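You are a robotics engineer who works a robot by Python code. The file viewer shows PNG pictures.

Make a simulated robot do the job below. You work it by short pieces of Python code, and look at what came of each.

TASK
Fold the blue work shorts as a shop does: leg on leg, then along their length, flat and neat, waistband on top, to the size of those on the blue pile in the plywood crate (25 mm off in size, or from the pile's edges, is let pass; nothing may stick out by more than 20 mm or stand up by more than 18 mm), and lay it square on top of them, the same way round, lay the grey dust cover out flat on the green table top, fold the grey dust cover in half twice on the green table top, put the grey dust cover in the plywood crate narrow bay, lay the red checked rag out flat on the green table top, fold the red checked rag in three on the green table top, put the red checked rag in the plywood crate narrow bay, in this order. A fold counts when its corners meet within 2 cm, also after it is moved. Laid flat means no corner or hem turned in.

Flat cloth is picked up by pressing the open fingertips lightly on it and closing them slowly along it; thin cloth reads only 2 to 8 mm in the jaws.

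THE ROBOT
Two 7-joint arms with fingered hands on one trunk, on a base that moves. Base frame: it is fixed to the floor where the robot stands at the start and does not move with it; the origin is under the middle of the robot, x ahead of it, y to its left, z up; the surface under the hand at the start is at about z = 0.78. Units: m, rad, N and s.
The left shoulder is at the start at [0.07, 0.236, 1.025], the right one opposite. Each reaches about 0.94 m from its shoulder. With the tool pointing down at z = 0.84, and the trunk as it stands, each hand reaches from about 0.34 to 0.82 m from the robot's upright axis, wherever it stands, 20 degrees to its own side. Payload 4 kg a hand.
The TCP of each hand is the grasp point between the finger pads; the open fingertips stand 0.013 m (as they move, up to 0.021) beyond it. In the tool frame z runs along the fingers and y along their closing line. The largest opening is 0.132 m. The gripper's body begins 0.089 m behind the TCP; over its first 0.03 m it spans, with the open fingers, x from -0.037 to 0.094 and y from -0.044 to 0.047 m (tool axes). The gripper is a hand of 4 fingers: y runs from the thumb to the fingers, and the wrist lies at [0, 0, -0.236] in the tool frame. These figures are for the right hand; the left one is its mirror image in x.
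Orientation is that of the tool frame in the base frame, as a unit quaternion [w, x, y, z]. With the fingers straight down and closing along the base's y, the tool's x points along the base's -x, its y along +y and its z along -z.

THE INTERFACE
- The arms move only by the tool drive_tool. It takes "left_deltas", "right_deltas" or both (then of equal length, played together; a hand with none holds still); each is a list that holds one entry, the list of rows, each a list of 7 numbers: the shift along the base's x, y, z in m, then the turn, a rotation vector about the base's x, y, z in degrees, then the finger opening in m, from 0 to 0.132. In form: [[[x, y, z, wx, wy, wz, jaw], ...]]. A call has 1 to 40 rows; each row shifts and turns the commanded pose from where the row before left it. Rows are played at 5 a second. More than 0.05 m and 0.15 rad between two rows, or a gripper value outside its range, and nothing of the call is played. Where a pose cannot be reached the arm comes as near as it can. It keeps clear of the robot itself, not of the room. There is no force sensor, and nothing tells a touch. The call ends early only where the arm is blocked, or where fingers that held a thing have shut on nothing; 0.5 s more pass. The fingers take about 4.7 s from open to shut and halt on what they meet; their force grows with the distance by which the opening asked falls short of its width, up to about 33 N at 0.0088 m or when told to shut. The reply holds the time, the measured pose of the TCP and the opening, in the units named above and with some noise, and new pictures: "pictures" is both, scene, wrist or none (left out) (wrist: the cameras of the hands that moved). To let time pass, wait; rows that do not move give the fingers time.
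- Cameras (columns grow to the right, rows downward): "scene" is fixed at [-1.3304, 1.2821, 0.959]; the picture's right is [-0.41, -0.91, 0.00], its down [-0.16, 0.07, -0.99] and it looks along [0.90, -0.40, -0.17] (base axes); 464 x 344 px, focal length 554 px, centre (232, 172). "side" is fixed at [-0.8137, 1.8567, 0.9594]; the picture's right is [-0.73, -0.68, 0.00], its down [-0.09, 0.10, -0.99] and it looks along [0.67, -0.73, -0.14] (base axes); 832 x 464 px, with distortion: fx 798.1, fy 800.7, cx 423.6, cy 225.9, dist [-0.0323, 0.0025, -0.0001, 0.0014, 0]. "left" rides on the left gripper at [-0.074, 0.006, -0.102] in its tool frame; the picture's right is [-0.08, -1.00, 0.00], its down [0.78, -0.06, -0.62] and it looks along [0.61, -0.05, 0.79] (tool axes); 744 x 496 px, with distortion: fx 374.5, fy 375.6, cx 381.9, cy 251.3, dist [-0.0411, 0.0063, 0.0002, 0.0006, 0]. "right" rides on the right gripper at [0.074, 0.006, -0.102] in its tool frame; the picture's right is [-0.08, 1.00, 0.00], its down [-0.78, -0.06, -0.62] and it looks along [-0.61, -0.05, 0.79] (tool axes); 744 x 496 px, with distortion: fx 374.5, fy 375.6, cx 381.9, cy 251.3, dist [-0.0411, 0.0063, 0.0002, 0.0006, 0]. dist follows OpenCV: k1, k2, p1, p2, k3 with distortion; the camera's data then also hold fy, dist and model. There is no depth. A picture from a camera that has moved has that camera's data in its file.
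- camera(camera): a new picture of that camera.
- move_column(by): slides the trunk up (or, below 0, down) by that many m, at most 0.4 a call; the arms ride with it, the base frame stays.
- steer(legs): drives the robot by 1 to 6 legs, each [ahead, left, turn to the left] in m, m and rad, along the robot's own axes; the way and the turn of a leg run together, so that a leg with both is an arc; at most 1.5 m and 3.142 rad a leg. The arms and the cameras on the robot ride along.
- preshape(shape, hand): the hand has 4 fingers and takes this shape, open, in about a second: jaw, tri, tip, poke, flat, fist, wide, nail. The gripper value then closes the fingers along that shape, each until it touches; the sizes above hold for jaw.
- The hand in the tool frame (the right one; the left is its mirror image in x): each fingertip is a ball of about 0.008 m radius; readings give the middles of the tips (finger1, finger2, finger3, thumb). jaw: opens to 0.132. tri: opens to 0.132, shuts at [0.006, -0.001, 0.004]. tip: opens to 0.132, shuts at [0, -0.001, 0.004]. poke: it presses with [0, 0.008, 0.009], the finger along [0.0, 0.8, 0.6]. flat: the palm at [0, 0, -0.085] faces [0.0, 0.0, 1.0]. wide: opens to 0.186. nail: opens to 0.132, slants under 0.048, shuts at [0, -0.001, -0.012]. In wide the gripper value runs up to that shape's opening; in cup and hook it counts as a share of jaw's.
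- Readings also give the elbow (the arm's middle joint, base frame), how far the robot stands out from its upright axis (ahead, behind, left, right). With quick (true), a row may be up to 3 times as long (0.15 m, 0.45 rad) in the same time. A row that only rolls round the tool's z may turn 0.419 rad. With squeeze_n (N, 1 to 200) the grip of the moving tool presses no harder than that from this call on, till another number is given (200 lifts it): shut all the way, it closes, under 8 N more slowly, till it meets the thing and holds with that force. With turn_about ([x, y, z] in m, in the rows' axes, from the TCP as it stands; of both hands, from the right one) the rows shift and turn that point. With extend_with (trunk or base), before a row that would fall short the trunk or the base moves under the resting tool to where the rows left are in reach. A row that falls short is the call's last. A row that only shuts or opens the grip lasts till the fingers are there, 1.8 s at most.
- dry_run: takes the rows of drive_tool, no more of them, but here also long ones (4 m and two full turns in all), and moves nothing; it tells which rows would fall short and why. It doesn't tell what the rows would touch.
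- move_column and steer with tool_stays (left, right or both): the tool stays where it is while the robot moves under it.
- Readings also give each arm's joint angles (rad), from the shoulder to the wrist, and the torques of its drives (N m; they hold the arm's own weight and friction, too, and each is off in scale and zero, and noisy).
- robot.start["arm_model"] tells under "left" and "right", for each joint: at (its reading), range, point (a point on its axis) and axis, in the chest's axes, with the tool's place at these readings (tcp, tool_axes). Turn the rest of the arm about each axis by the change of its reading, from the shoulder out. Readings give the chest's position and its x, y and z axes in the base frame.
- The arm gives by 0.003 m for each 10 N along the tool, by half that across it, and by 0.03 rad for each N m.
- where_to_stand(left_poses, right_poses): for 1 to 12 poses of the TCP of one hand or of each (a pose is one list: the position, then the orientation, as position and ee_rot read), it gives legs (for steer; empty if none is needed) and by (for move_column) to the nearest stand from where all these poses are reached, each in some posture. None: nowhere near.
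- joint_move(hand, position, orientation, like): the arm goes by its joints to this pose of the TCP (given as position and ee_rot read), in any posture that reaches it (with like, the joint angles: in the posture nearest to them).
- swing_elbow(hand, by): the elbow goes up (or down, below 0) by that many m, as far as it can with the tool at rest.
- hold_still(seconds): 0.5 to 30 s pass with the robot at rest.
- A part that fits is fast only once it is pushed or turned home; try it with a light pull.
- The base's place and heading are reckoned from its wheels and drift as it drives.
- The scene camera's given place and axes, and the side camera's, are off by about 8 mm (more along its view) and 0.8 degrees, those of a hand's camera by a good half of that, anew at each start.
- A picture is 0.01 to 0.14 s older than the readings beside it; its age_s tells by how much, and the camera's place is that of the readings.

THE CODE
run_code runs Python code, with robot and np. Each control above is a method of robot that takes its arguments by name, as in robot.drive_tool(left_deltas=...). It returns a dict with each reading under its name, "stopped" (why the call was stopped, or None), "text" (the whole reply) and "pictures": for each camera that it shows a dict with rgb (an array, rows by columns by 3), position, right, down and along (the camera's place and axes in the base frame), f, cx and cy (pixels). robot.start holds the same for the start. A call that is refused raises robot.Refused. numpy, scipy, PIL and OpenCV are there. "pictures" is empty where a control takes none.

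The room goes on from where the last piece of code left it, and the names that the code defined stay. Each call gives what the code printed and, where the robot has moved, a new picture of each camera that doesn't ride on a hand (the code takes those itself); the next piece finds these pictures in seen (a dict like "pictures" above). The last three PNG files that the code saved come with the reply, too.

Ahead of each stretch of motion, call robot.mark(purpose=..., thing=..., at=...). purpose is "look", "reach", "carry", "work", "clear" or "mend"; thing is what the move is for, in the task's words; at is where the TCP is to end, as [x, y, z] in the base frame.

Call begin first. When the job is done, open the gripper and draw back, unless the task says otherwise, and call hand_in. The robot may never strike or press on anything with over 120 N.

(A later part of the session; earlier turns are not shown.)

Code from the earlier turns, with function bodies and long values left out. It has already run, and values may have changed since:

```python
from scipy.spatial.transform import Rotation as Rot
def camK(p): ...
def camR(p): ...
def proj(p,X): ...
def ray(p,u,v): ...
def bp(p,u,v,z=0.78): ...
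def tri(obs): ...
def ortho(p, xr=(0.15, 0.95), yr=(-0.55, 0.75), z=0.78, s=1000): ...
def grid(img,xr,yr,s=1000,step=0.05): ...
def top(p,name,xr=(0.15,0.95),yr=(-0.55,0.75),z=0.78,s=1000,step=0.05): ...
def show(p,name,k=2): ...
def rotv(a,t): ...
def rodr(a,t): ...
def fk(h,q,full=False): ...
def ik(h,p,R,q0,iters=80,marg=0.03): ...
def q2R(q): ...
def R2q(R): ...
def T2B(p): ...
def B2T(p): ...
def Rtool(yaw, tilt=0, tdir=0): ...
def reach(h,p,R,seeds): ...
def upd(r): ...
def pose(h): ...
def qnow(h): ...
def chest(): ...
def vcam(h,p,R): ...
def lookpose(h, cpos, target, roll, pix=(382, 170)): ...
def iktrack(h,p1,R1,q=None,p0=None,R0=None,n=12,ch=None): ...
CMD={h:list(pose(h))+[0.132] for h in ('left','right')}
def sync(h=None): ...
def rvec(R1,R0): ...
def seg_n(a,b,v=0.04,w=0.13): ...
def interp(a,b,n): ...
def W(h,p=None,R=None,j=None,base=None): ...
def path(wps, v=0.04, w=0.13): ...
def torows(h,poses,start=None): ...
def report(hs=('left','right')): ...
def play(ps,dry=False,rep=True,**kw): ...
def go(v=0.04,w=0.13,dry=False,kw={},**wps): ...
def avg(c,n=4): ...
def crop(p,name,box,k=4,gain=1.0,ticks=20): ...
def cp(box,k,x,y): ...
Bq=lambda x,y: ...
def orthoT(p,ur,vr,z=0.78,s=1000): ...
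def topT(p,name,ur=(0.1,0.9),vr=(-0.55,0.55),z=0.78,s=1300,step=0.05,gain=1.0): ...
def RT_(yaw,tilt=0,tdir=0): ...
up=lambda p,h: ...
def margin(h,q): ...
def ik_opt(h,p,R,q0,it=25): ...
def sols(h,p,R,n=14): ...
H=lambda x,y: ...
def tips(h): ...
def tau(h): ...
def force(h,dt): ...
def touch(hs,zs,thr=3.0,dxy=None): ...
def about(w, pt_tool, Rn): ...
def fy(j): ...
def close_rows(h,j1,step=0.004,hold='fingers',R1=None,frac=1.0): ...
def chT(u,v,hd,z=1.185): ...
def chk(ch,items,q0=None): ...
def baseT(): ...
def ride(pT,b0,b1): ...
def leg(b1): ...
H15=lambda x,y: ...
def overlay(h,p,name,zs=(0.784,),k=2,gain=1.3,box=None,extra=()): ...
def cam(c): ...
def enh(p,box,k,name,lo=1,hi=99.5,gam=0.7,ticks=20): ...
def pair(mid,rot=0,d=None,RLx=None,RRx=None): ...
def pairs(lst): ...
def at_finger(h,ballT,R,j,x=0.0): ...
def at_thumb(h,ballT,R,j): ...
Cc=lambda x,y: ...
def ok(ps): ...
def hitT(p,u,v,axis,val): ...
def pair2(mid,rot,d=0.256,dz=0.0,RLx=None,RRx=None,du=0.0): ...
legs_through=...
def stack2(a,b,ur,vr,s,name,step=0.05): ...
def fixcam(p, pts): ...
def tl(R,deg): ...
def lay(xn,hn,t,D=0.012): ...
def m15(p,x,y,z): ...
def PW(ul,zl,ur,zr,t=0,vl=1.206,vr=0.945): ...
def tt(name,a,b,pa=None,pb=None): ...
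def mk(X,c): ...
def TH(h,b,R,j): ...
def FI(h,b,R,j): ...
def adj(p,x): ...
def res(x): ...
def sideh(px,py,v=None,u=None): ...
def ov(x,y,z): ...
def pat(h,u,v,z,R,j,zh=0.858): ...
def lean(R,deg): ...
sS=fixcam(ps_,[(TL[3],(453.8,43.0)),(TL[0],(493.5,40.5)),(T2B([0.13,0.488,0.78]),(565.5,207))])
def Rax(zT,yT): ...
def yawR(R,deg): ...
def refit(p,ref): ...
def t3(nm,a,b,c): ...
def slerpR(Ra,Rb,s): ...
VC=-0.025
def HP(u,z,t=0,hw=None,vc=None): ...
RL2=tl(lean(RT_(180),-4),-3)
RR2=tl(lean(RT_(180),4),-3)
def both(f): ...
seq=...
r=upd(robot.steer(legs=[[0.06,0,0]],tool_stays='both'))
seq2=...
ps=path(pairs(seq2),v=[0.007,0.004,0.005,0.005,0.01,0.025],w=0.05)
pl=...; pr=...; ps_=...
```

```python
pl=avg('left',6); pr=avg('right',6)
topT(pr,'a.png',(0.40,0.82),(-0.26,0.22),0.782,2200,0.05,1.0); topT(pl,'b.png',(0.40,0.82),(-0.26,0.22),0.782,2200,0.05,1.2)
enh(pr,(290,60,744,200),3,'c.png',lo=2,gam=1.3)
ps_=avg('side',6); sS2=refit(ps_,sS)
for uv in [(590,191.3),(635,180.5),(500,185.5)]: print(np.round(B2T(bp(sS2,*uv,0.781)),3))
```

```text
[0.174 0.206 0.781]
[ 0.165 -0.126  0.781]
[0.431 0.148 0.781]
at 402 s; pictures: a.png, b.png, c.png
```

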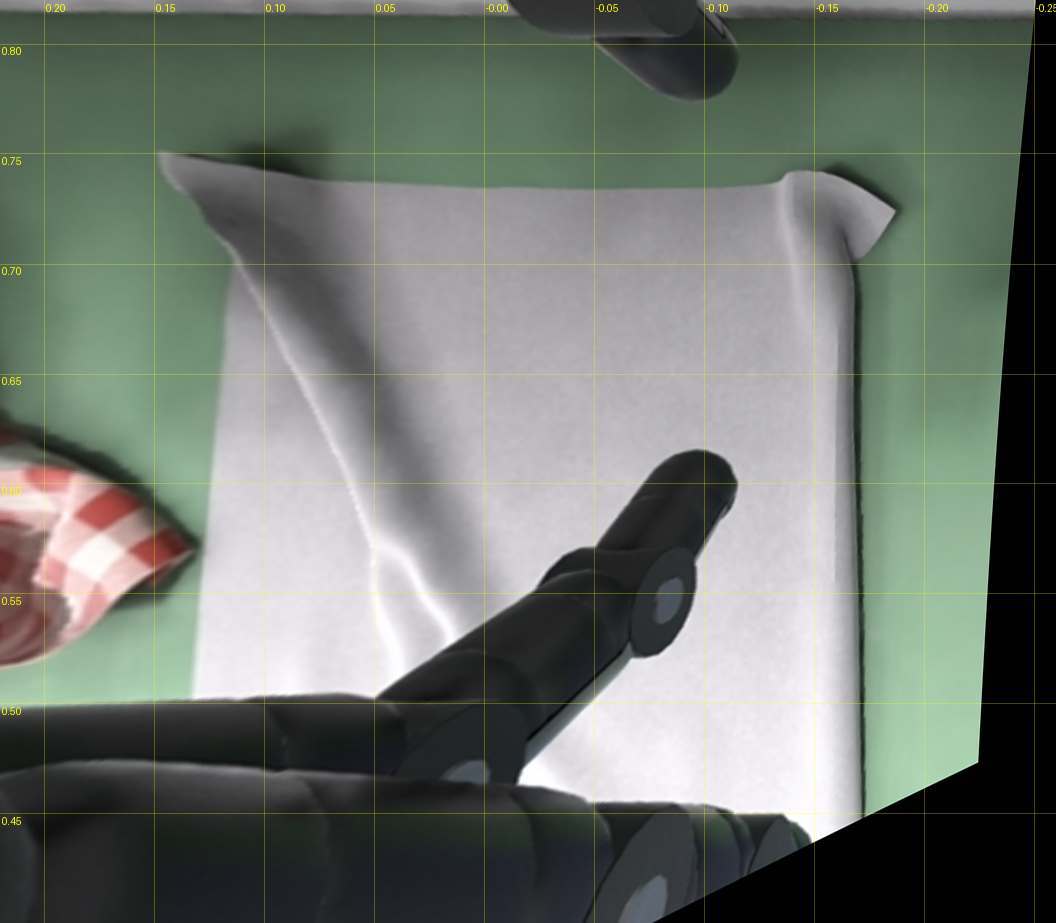

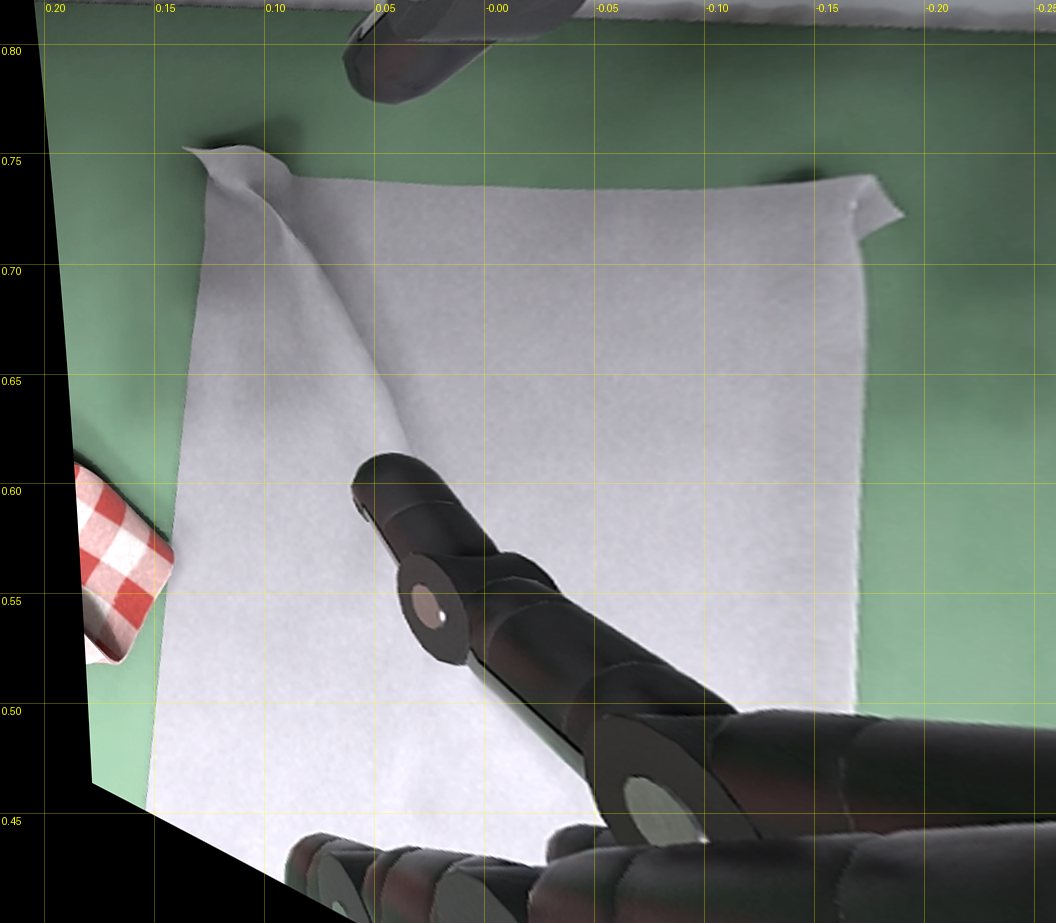

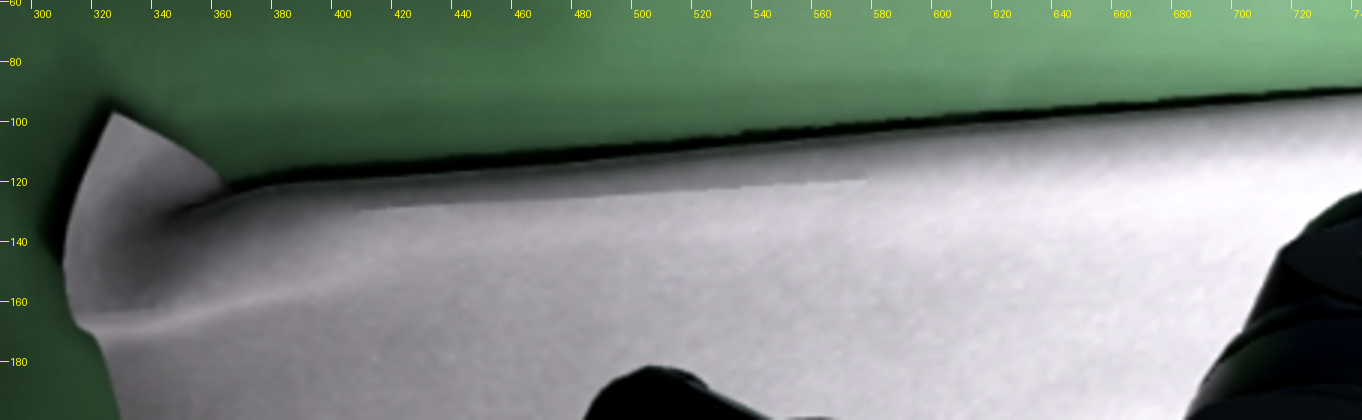

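```python
tt('left tip',H15(717,161),H15(531,581)); tt('right tip',H15(585,579),H15(492,146))
tt('left hump',H15(690,250),H15(535,545)); tt('right hump',H15(606,570),H15(468,230))
enh(pl,(400,80,520,200),8,'a.png'); enh(pr,(290,80,400,190),9,'b.png'); enh(pr,(330,330,440,410),9,'c.png')
```

```text
left tip [0.75  0.139 0.788] [array([-2.9, -0.5]), array([-1.6,  0.5])]
right tip [ 0.725 -0.187  0.784] [array([-1. , -0.2]), array([-1.8,  0.2])]
left hump [0.744 0.097 0.785] [array([-6.7, -1.1]), array([-4.2,  1.2])]
right hump [ 0.738 -0.155  0.796] [array([0.1, 0. ]), array([ 0.2, -0. ])]
at 402 s; pictures: a.png, b.png, c.png
```

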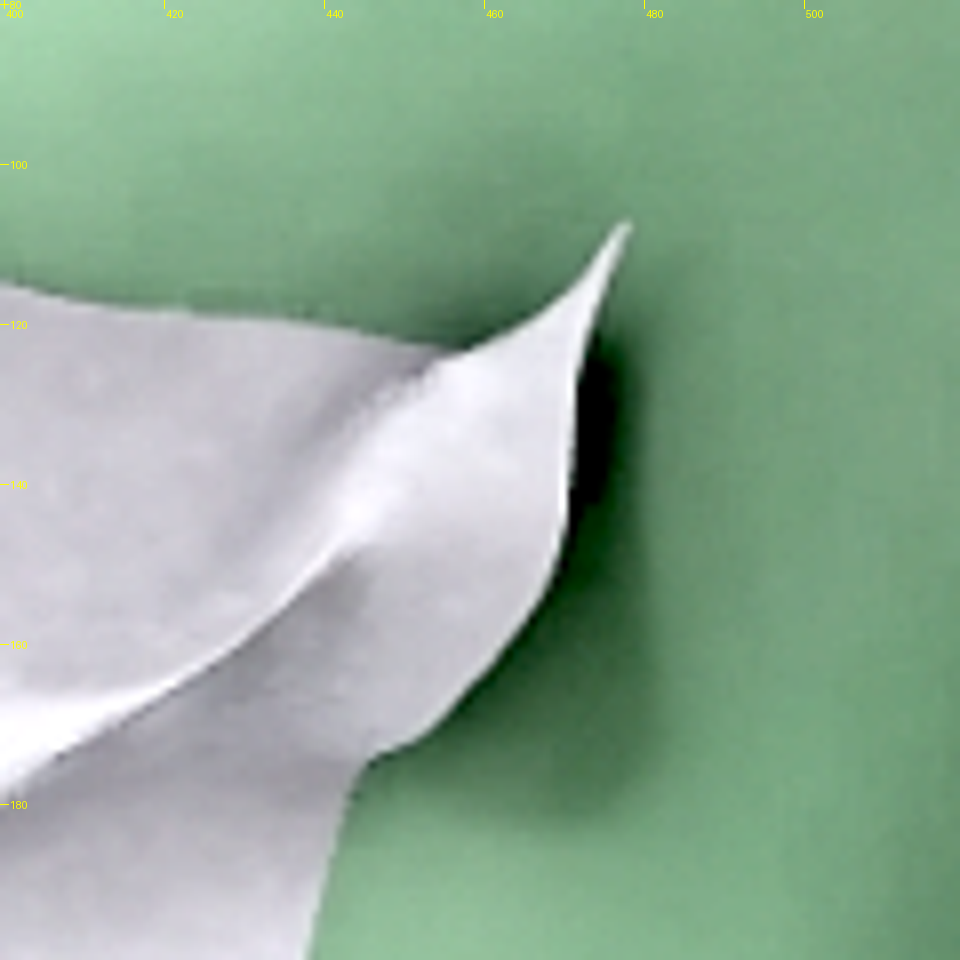

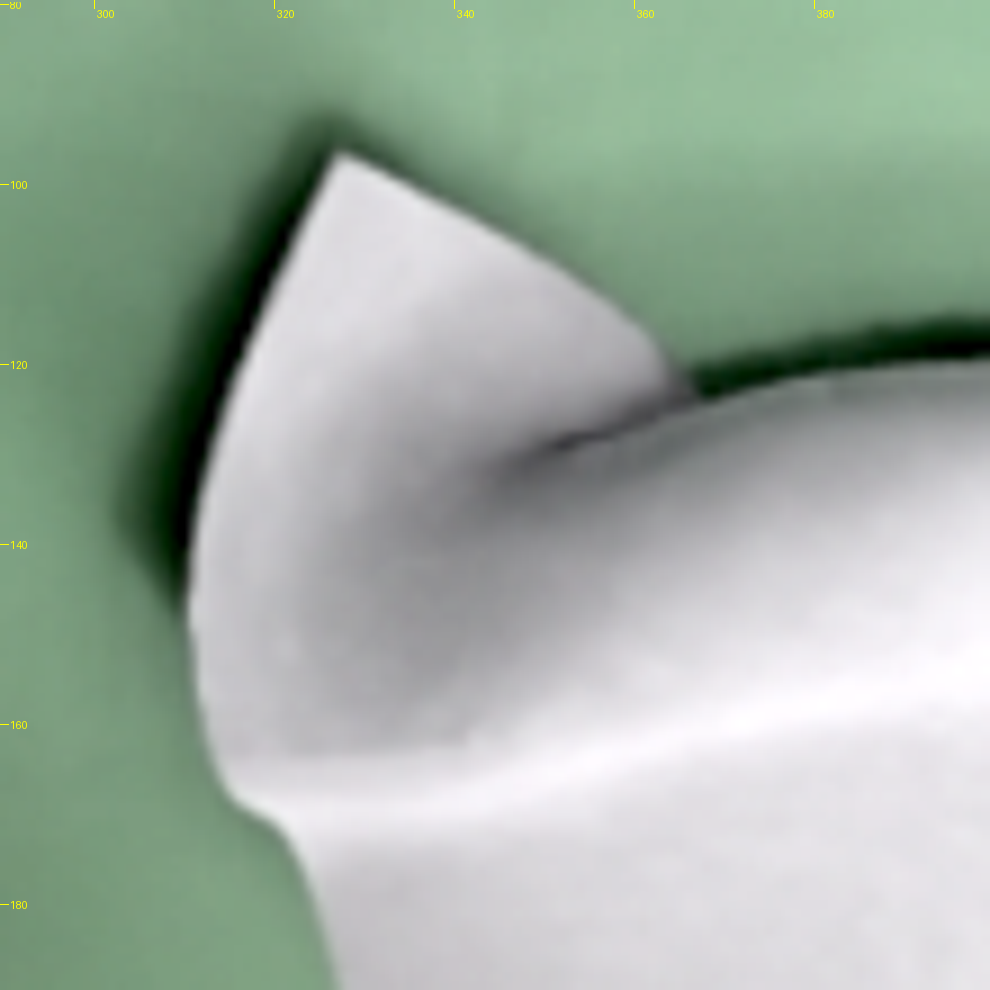

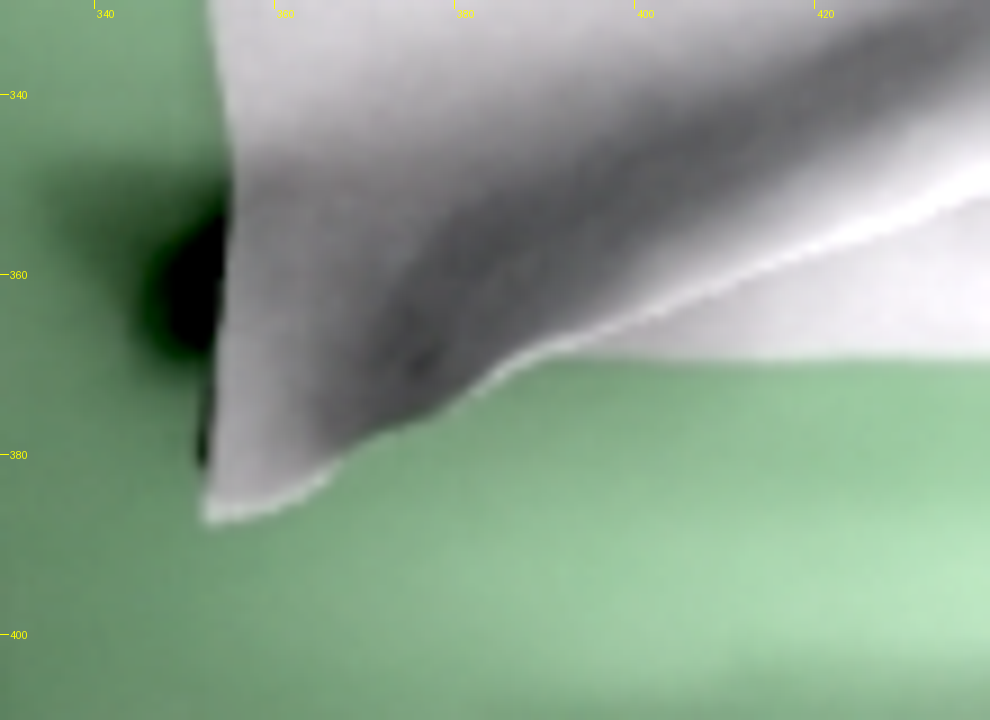

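```python
robot.mark(purpose="mend",thing="grey dust cover",at=list(T2B([0.73,-0.176,0.796])))
RLp=RT_(222,8,222)      # fingers point towards the finger side: thumb lowest
RRp=RT_(158,2.5,158)
print(B2T(RLp[:,1]),B2T(RRp[:,1]))
L_=[TH('left',[0.738,0.128,0.84],RLp,0.03),TH('left',[0.742,0.126,0.803],RLp,0.018)]
R_=[FI('right',[0.712,-0.172,0.84],RRp,0.034),FI('right',[0.716,-0.170,0.806],RRp,0.022)]
ps=path(dict(left=L_,right=R_),v=[0.012,0.009],w=0.09)
if ok(ps):
    play(ps)
    pl=avg('left',2); pr=avg('right',2)
    overlay('left',pl,'a.png',zs=(0.783,),k=3,gain=1.5,box=(200,100,560,330)); overlay('right',pr,'b.png',zs=(0.783,),k=3,gain=1.2,box=(200,100,560,330))
```

```text
[-0.7359 -0.6626  0.1392] [-0.9263  0.3743  0.0436]
every row is in reach
left fingertips at the last pose, as now bent (base frame): [[0.614, 0.188, 0.837], [0.667, 0.221, 0.811], [0.651, 0.162, 0.836], [0.717, 0.29, 0.8]]
right fingertips at the last pose, as now bent (base frame): [[0.649, -0.033, 0.827], [0.712, -0.021, 0.807], [0.658, 0.013, 0.827], [0.796, -0.037, 0.805]]
left pos [0.6923 0.2549 0.8105] T [0.7288 0.1143 0.8105] err [0.3 0.6 1.4] roterr [-0.1  0.   0.1] jaw 0.0166 q [ 1.53  0.03 -2.03  0.76 -1.22  0.44 -0.04] elbowT [0.51 0.27 1.21]
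right pos [ 0.7526 -0.0283  0.8112] T [ 0.7325 -0.1752  0.8112] err [-1.2  1.6  1. ] roterr [0.2 0.  0.1] jaw 0.0205 q [ 1.61  0.36 -2.1   1.05 -1.15  0.32 -0.46] elbowT [ 0.49 -0.28  1.23]
t 404.8 base [0.0742, 0.0684, 0.199] chest [0.0831, 0.0674, 1.2347]
at 405 s; pictures: scene, side, a.png, b.png
```

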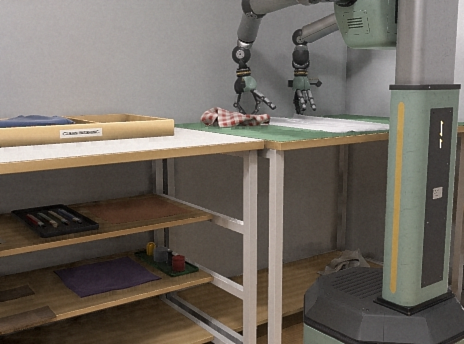

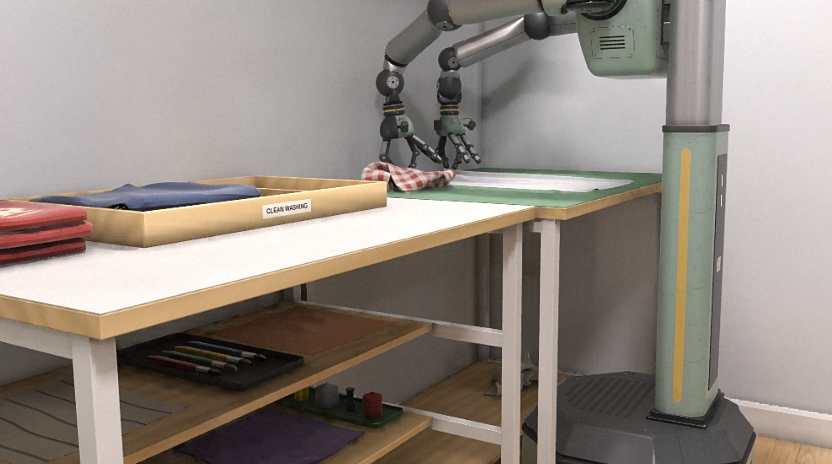

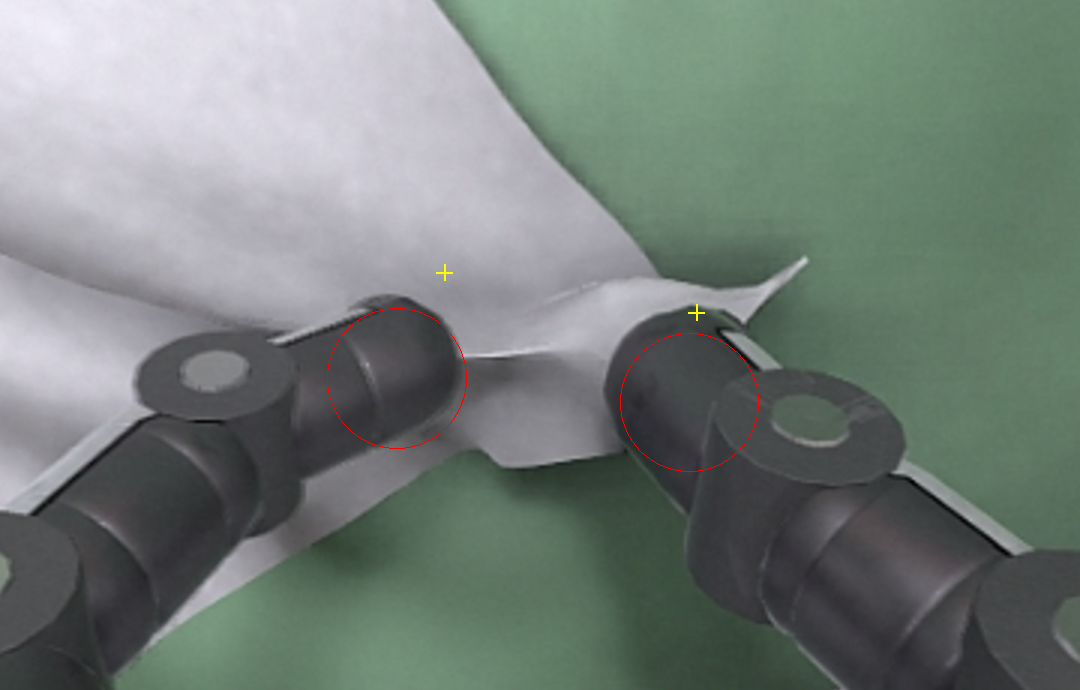

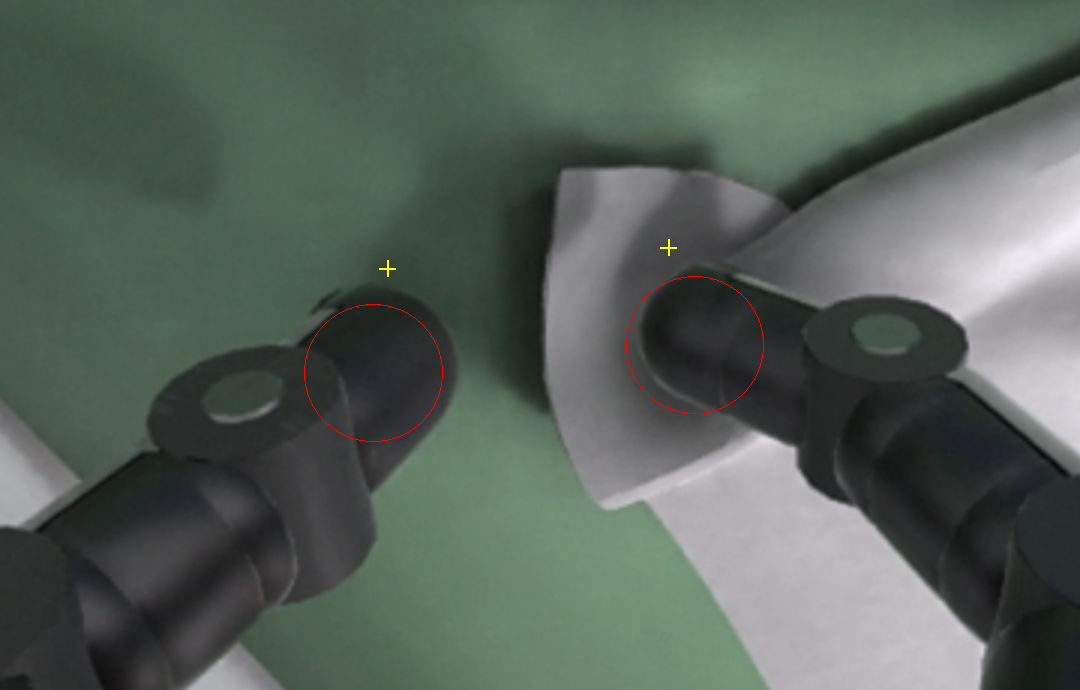

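```python
go(left=[TH('left',[0.741,0.125,0.793],RLp,0.019)],right=[FI('right',[0.7125,-0.1705,0.794],RRp,0.024)],v=0.006)
t0={h:tau(h) for h in ('left','right')}
for k in range(3):
    act={}
    for h in ('left','right'):
        F=force(h,tau(h)-t0[h]); print(h,k,np.round(F,1),np.round(pose(h)[0][2]-CMD[h][0][2],4))
        if F[2]<2.5: act[h]=[(CMD[h][0]+np.array([0,0,-0.0025]),CMD[h][1],CMD[h][2])]
    if not act: break
    play(act,rep=False)
for h in t0: print(h,np.round(force(h,tau(h)-t0[h]),1),np.round([B2T(t) for t in tips(h)[[1,3]]],3))
pl=avg('left',2); pr=avg('right',2)
overlay('left',pl,'a.png',zs=(0.783,),k=3,gain=1.5,box=(200,100,560,330)); overlay('right',pr,'b.png',zs=(0.783,),k=3,gain=1.2,box=(200,100,560,330))
```

```text
left pos [0.6911 0.2535 0.8007] T [0.7274 0.1132 0.8007] err [0.2 0.8 1.5] roterr [-0.1  0.   0.1] jaw 0.0198 q [ 1.52  0.03 -2.03  0.75 -1.2   0.43 -0.04] elbowT [0.51 0.27 1.2 ]
right pos [ 0.75   -0.0302  0.7986] T [ 0.7295 -0.1766  0.7986] err [-1.5  1.   0.5] roterr [0.2 0.  0.1] jaw 0.023 q [ 1.59  0.37 -2.1   1.04 -1.13  0.3  -0.46] elbowT [ 0.49 -0.29  1.23]
t 406.1 base [0.0742, 0.0684, 0.199] chest [0.0829, 0.0675, 1.2347]
left 0 [-0. -0. -0.] 0.0015
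right 0 [-0. -0. -0.] 0.0005
left 1 [ 0.8 -0.5 -0.2] 0.0009
right 1 [ 0.5  0.8 -0.9] 0.0005
left 2 [1.2 0.8 2.3] 0.0017
right 2 [-0.4 -0.6  3. ] 0.0024
left [0.7 1.9 6.9] [[0.713 0.102 0.793]
 [0.74  0.126 0.79 ]]
right [-0.4 -0.7  2.7] [[ 0.711 -0.168  0.791]
 [ 0.749 -0.183  0.791]]
at 409 s; pictures: scene, side, a.png, b.png
```

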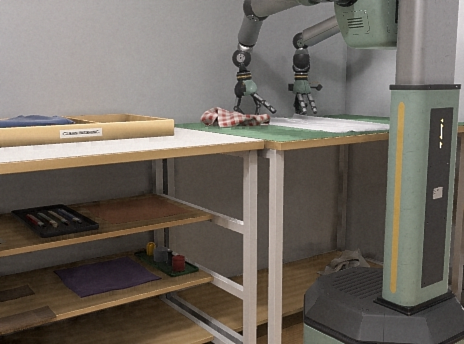

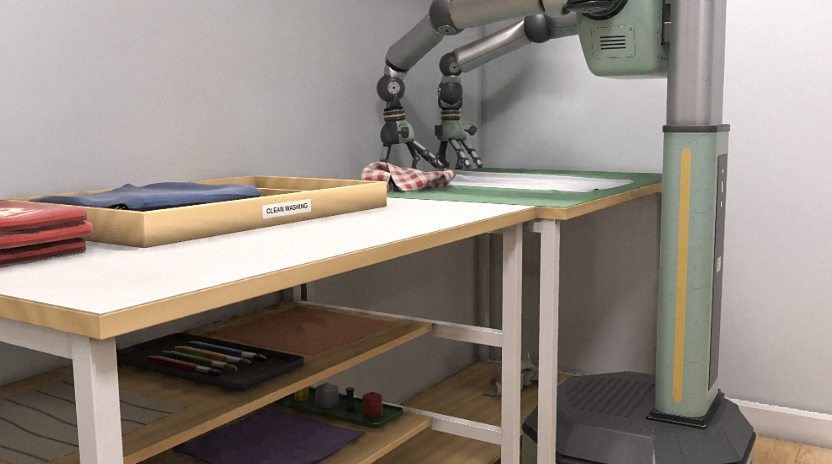

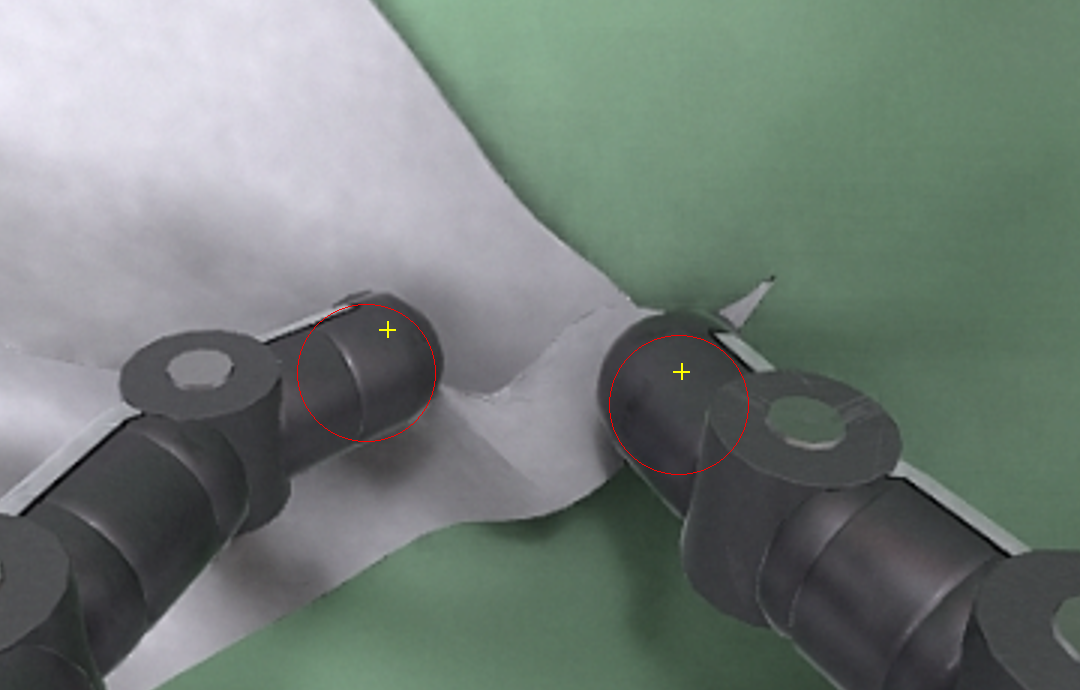

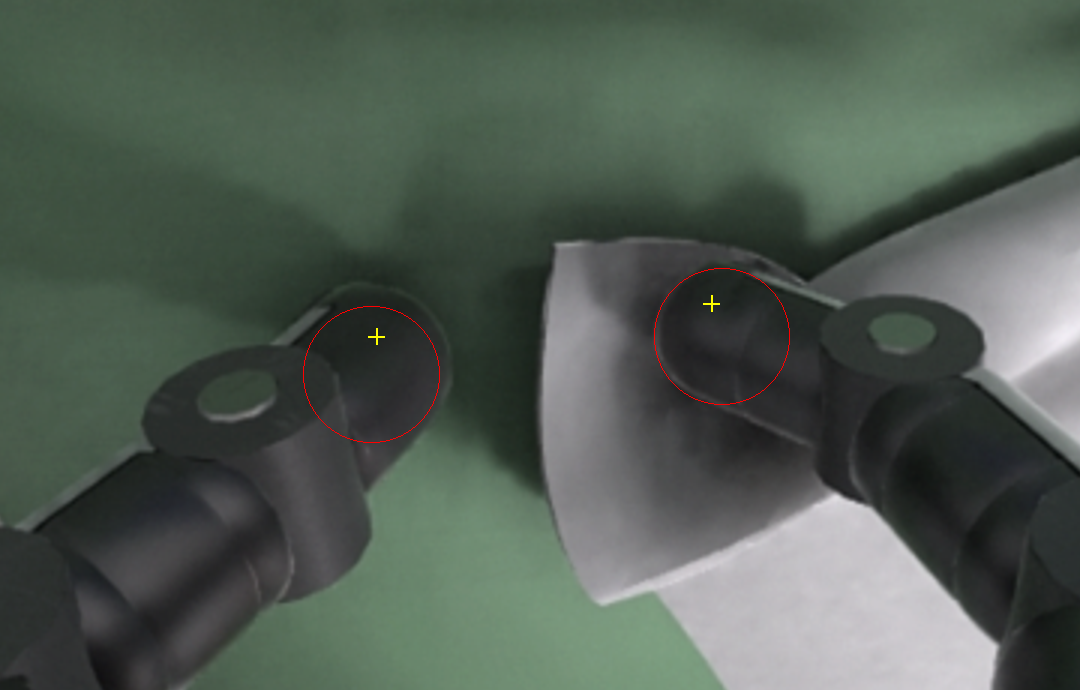

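```python
rr=close_rows('right',0.006,step=0.004,hold='fingers'); rr=[(p+T2B([0,0.002,0.0007]),R,j) for p,R,j in rr]; rr+=[(rr[-1][0],rr[-1][1],0.0)]*3
RLp2=RT_(222,12,222)
ll=interp(tuple(CMD['left']),TH('left',[0.748,0.147,0.7865],RLp2,0.024),len(rr))
play(dict(left=ll,right=rr),squeeze_n=12)
for h in t0: print(h,np.round(force(h,tau(h)-t0[h]),1),np.round([B2T(t) for t in tips(h)[[1,3]]],3))
pl=avg('left',2); pr=avg('right',2)
show(pl,'a.png',1.5); crop(pr,'b.png',(200,100,560,330),3,1.3)
```

```text
left pos [0.6925 0.2731 0.7976] T [0.7326 0.1321 0.7976] err [ 0.2 -0.9  3.1] roterr [ 0.2  0.1 -0.2] jaw 0.0254 q [ 1.51 -0.01 -2.17  0.62 -1.16  0.64 -0.1 ] elbowT [0.51 0.26 1.2 ]
right pos [ 0.7409 -0.0261  0.7954] T [ 0.7214 -0.1708  0.7954] err [-1.3  1.5  1.2] roterr [0.2 0.  0.1] jaw 0.0086 q [ 1.6   0.37 -2.12  1.09 -1.1   0.3  -0.42] elbowT [ 0.49 -0.29  1.23]
t 411.4 base [0.0742, 0.0684, 0.199] chest [0.082, 0.0669, 1.2343]
left [-1.8 -4.2  4.6] [[0.719 0.119 0.797]
 [0.748 0.146 0.789]]
right [0.3 0.  0.2] [[ 0.717 -0.17   0.793]
 [ 0.732 -0.175  0.793]]
at 411 s; pictures: scene, side, a.png, b.png
```

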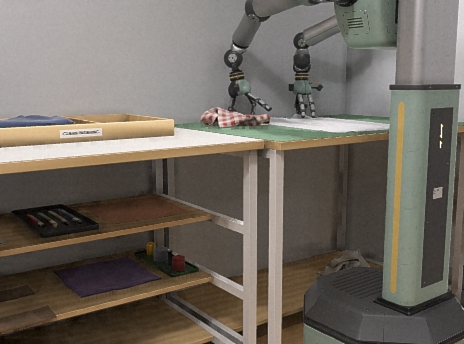

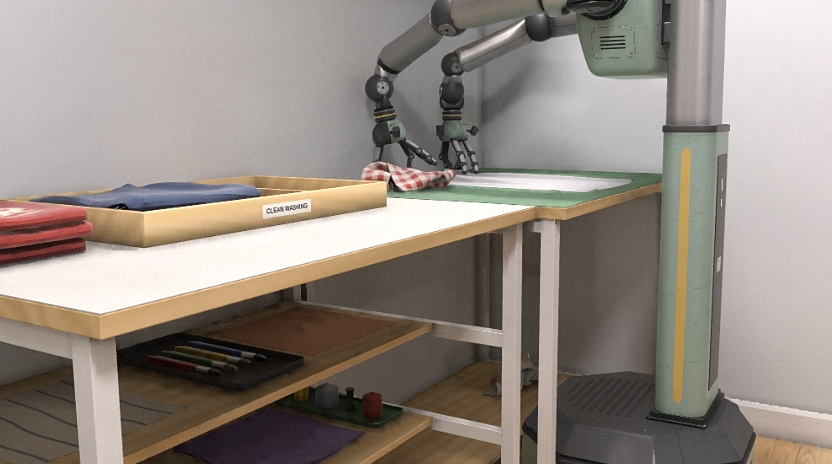

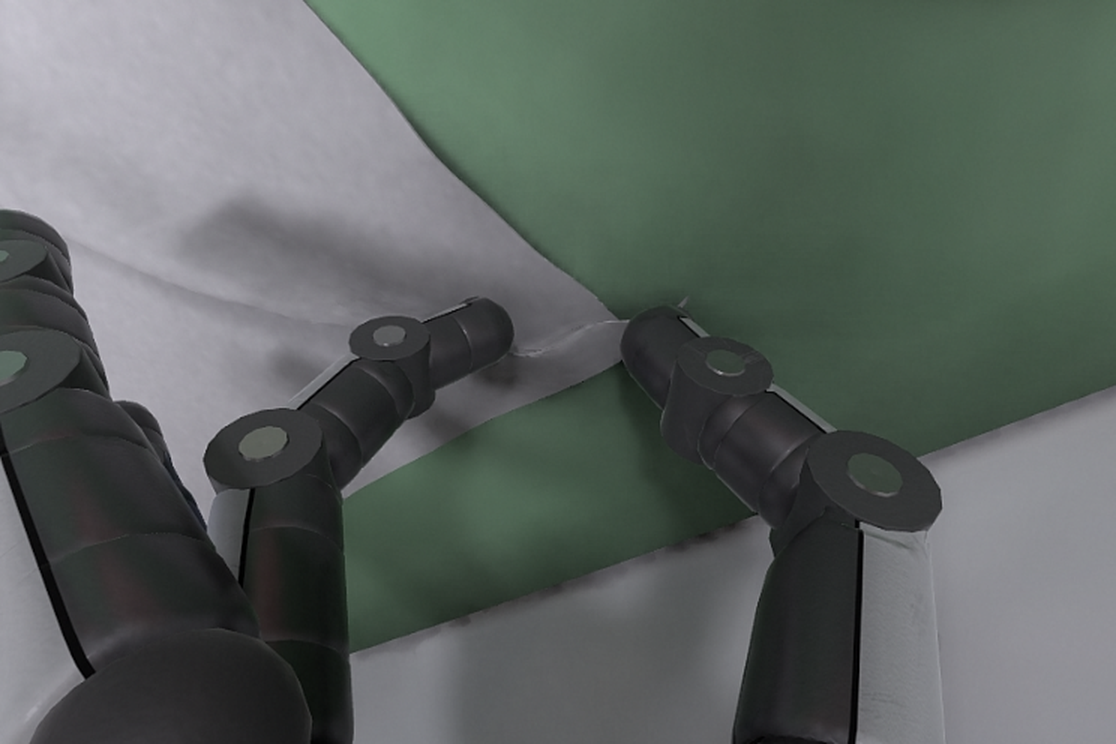

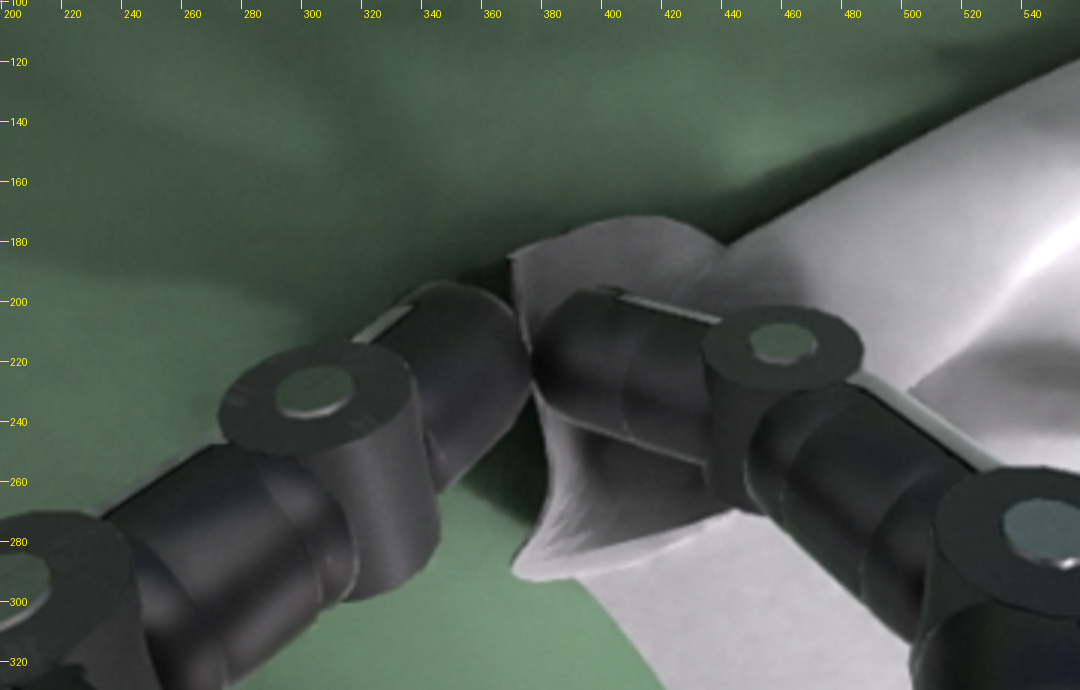

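```python
report()
pr=avg('right',3); pl=avg('left',3); ps_=refit(avg('side',4),sS)
show(pr,'r.png',1); show(pl,'l.png',1); show(ps_,'s.png',1)
```

```text
left pos [0.6925 0.2731 0.7976] T [0.7326 0.1321 0.7976] err [ 0.2 -0.9  3.1] roterr [ 0.2  0.1 -0.2] jaw 0.0254 q [ 1.51 -0.01 -2.17  0.62 -1.16  0.64 -0.1 ] elbowT [0.51 0.26 1.2 ]
right pos [ 0.7409 -0.0261  0.7954] T [ 0.7214 -0.1708  0.7954] err [-1.3  1.5  1.2] roterr [0.2 0.  0.1] jaw 0.0086 q [ 1.6   0.37 -2.12  1.09 -1.1   0.3  -0.42] elbowT [ 0.49 -0.29  1.23]
t 411.4 base [0.0742, 0.0684, 0.199] chest [0.082, 0.0669, 1.2343]
at 411 s; pictures: r.png, l.png, s.png
```

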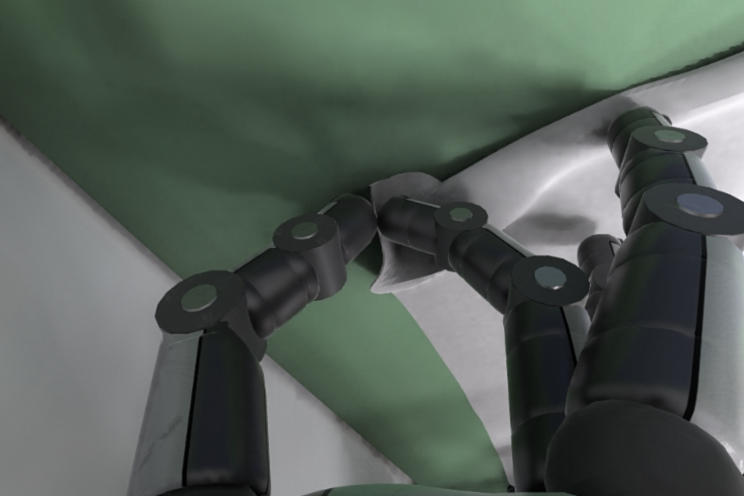

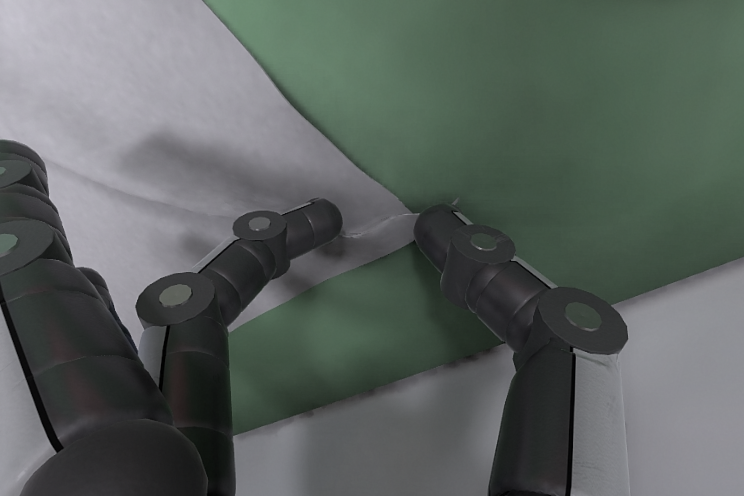

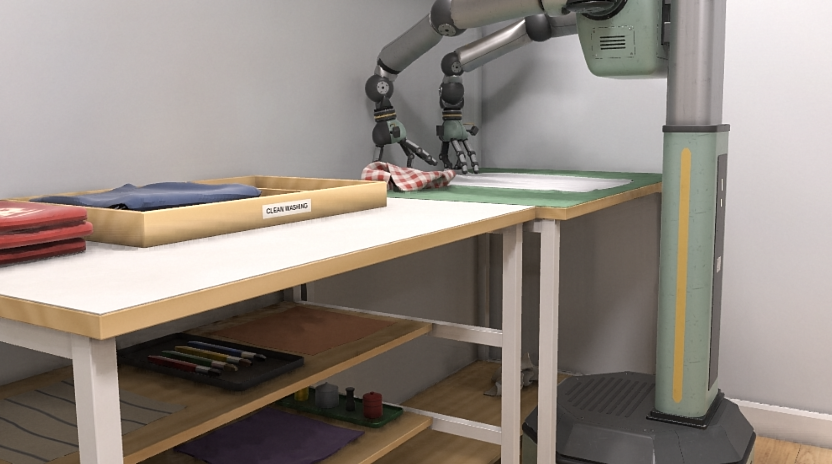

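```python
crop(pr,'r.png',(300,130,520,320),4,1.5)
print(CMD['right'][0],B2T(CMD['right'][0]),CMD['right'][2]); print([B2T(t).round(4) for t in tips('right')]);print([B2T(t).round(4) for t in tips('left')])
```

```text
[ 0.7422 -0.0276  0.7942] [ 0.7224 -0.1725  0.7942] 0.0
[array([ 0.6408, -0.1634,  0.7949]), array([ 0.7165, -0.1698,  0.7933]), array([ 0.6565, -0.1197,  0.7963]), array([ 0.7323, -0.1754,  0.7934])]
[array([0.6446, 0.0846, 0.8313]), array([0.7191, 0.1191, 0.7968]), array([0.6748, 0.0494, 0.8308]), array([0.7479, 0.1462, 0.7887])]
at 411 s; pictures: r.png
```

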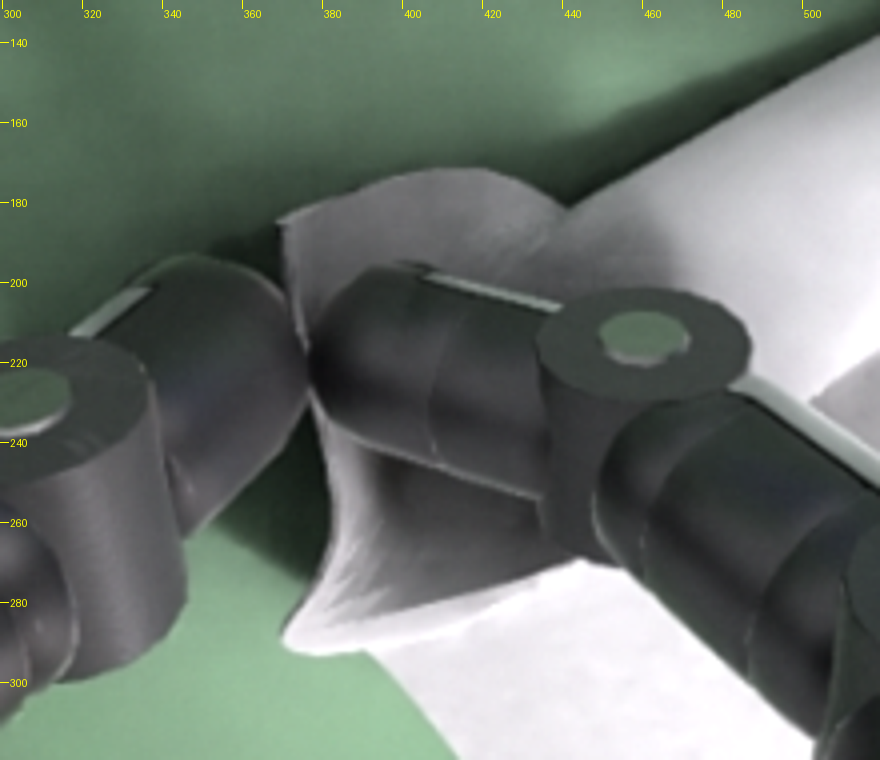

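```python
robot.mark(purpose='mend',thing='grey dust cover',at=list(T2B([0.715,-0.165,0.84])))
go(right=[(T2B([0.720,-0.170,0.810]),RRp,0.0),(T2B([0.715,-0.165,0.84]),RT_(165,2.5,165),0.0)],v=0.015)
pr=avg('right',3); pl=avg('left',3)
show(pr,'r.png',1); show(pl,'l.png',1)
```

```text
right pos [ 0.7323 -0.0209  0.84  ] T [ 0.714 -0.164  0.84 ] err [-1.2  0.8  0. ] roterr [0.  0.  0.1] jaw 0.0086 q [ 1.69  0.4  -2.11  1.2  -1.16  0.31 -0.49] elbowT [ 0.49 -0.3   1.26]
t 412.9 base [0.0742, 0.0684, 0.199] chest [0.0822, 0.067, 1.2343]
at 413 s; pictures: scene, side, r.png, l.png
```

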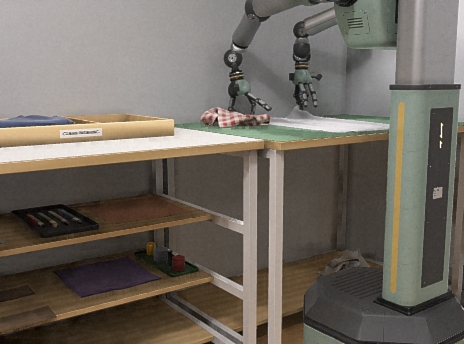

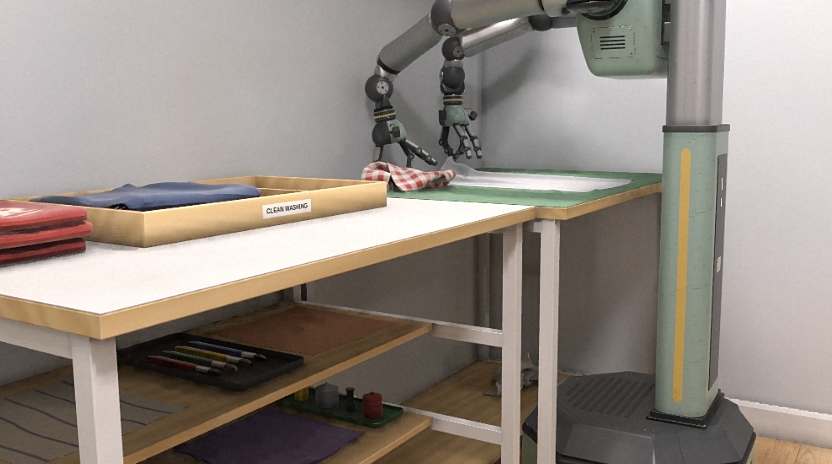

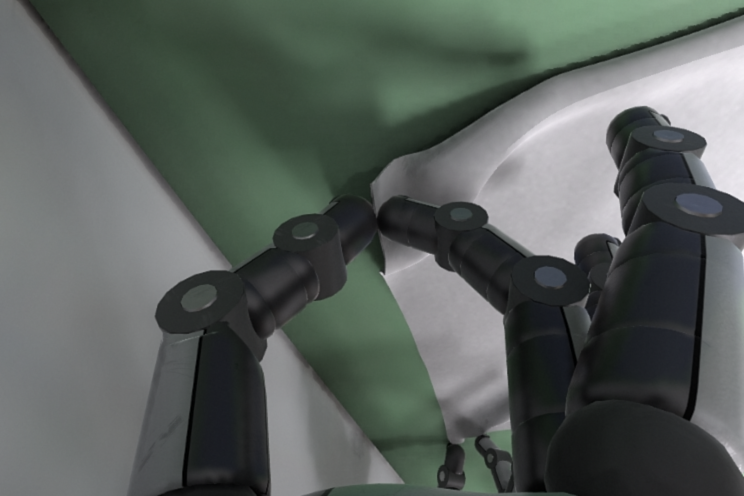

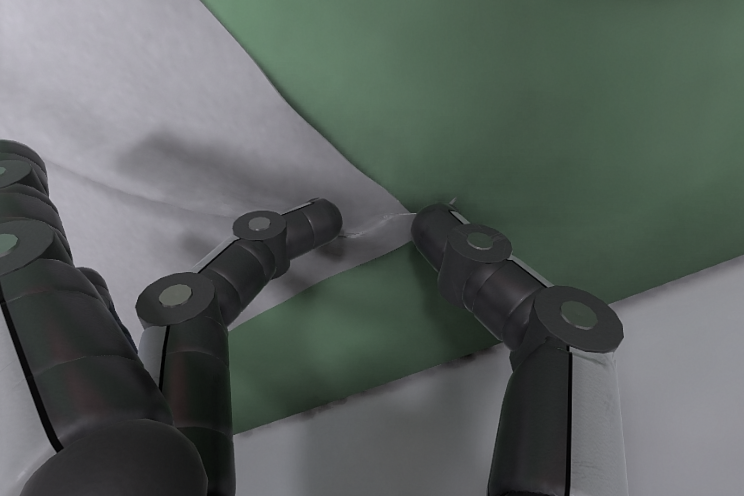

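```python
A_=np.array([0.165,-0.126,0.785]);B_=np.array([0.748,0.146,0.785]);C_=np.array([0.720,-0.168,0.790])
ax=(B_-A_)/np.linalg.norm(B_-A_)
def Cth(th): return A_+Rot.from_rotvec(-ax*np.radians(th)).apply(C_-A_)
print([Cth(t).round(3) for t in (0,10,20,30,40)])
w=[(T2B(Cth(20)+[-0.003,0.002,0]),RT_(172,2.5,172),0.0),(T2B(Cth(33)+[-0.003,0.003,0]),RT_(178,2.5,178),0.0)]
robot.mark(purpose='mend',thing='grey dust cover',at=list(w[-1][0]))
ps=path({'right':w},v=0.02)
if ok(ps): play(ps)
pr=avg('right',3); pl=avg('left',3)
show(pr,'r.png',1); show(pl,'l.png',1)
ps_=refit(avg('side',4),sS); crop(ps_,'s.png',(380,90,680,230),3,1.2)
```

```text
[array([ 0.72 , -0.168,  0.79 ]), array([ 0.718, -0.163,  0.837]), array([ 0.712, -0.152,  0.883]), array([ 0.703, -0.133,  0.926]), array([ 0.692, -0.107,  0.964])]
every row is in reach
right fingertips at the last pose, as now bent (base frame): [[0.633, -0.018, 0.938], [0.7, 0.016, 0.937], [0.626, 0.027, 0.938], [0.718, 0.019, 0.936]]
right pos [0.7064 0.0173 0.9385] T [ 0.6961 -0.1215  0.9385] err [-1.4  1.   0.8] roterr [0.  0.1 0.2] jaw 0.0086 q [ 1.88  0.38 -2.07  1.36 -1.28  0.39 -0.58] elbowT [ 0.48 -0.29  1.32]
t 414.8 base [0.0742, 0.0684, 0.199] chest [0.0822, 0.0671, 1.2355]
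at 415 s; pictures: scene, side, r.png, l.png, s.png
```

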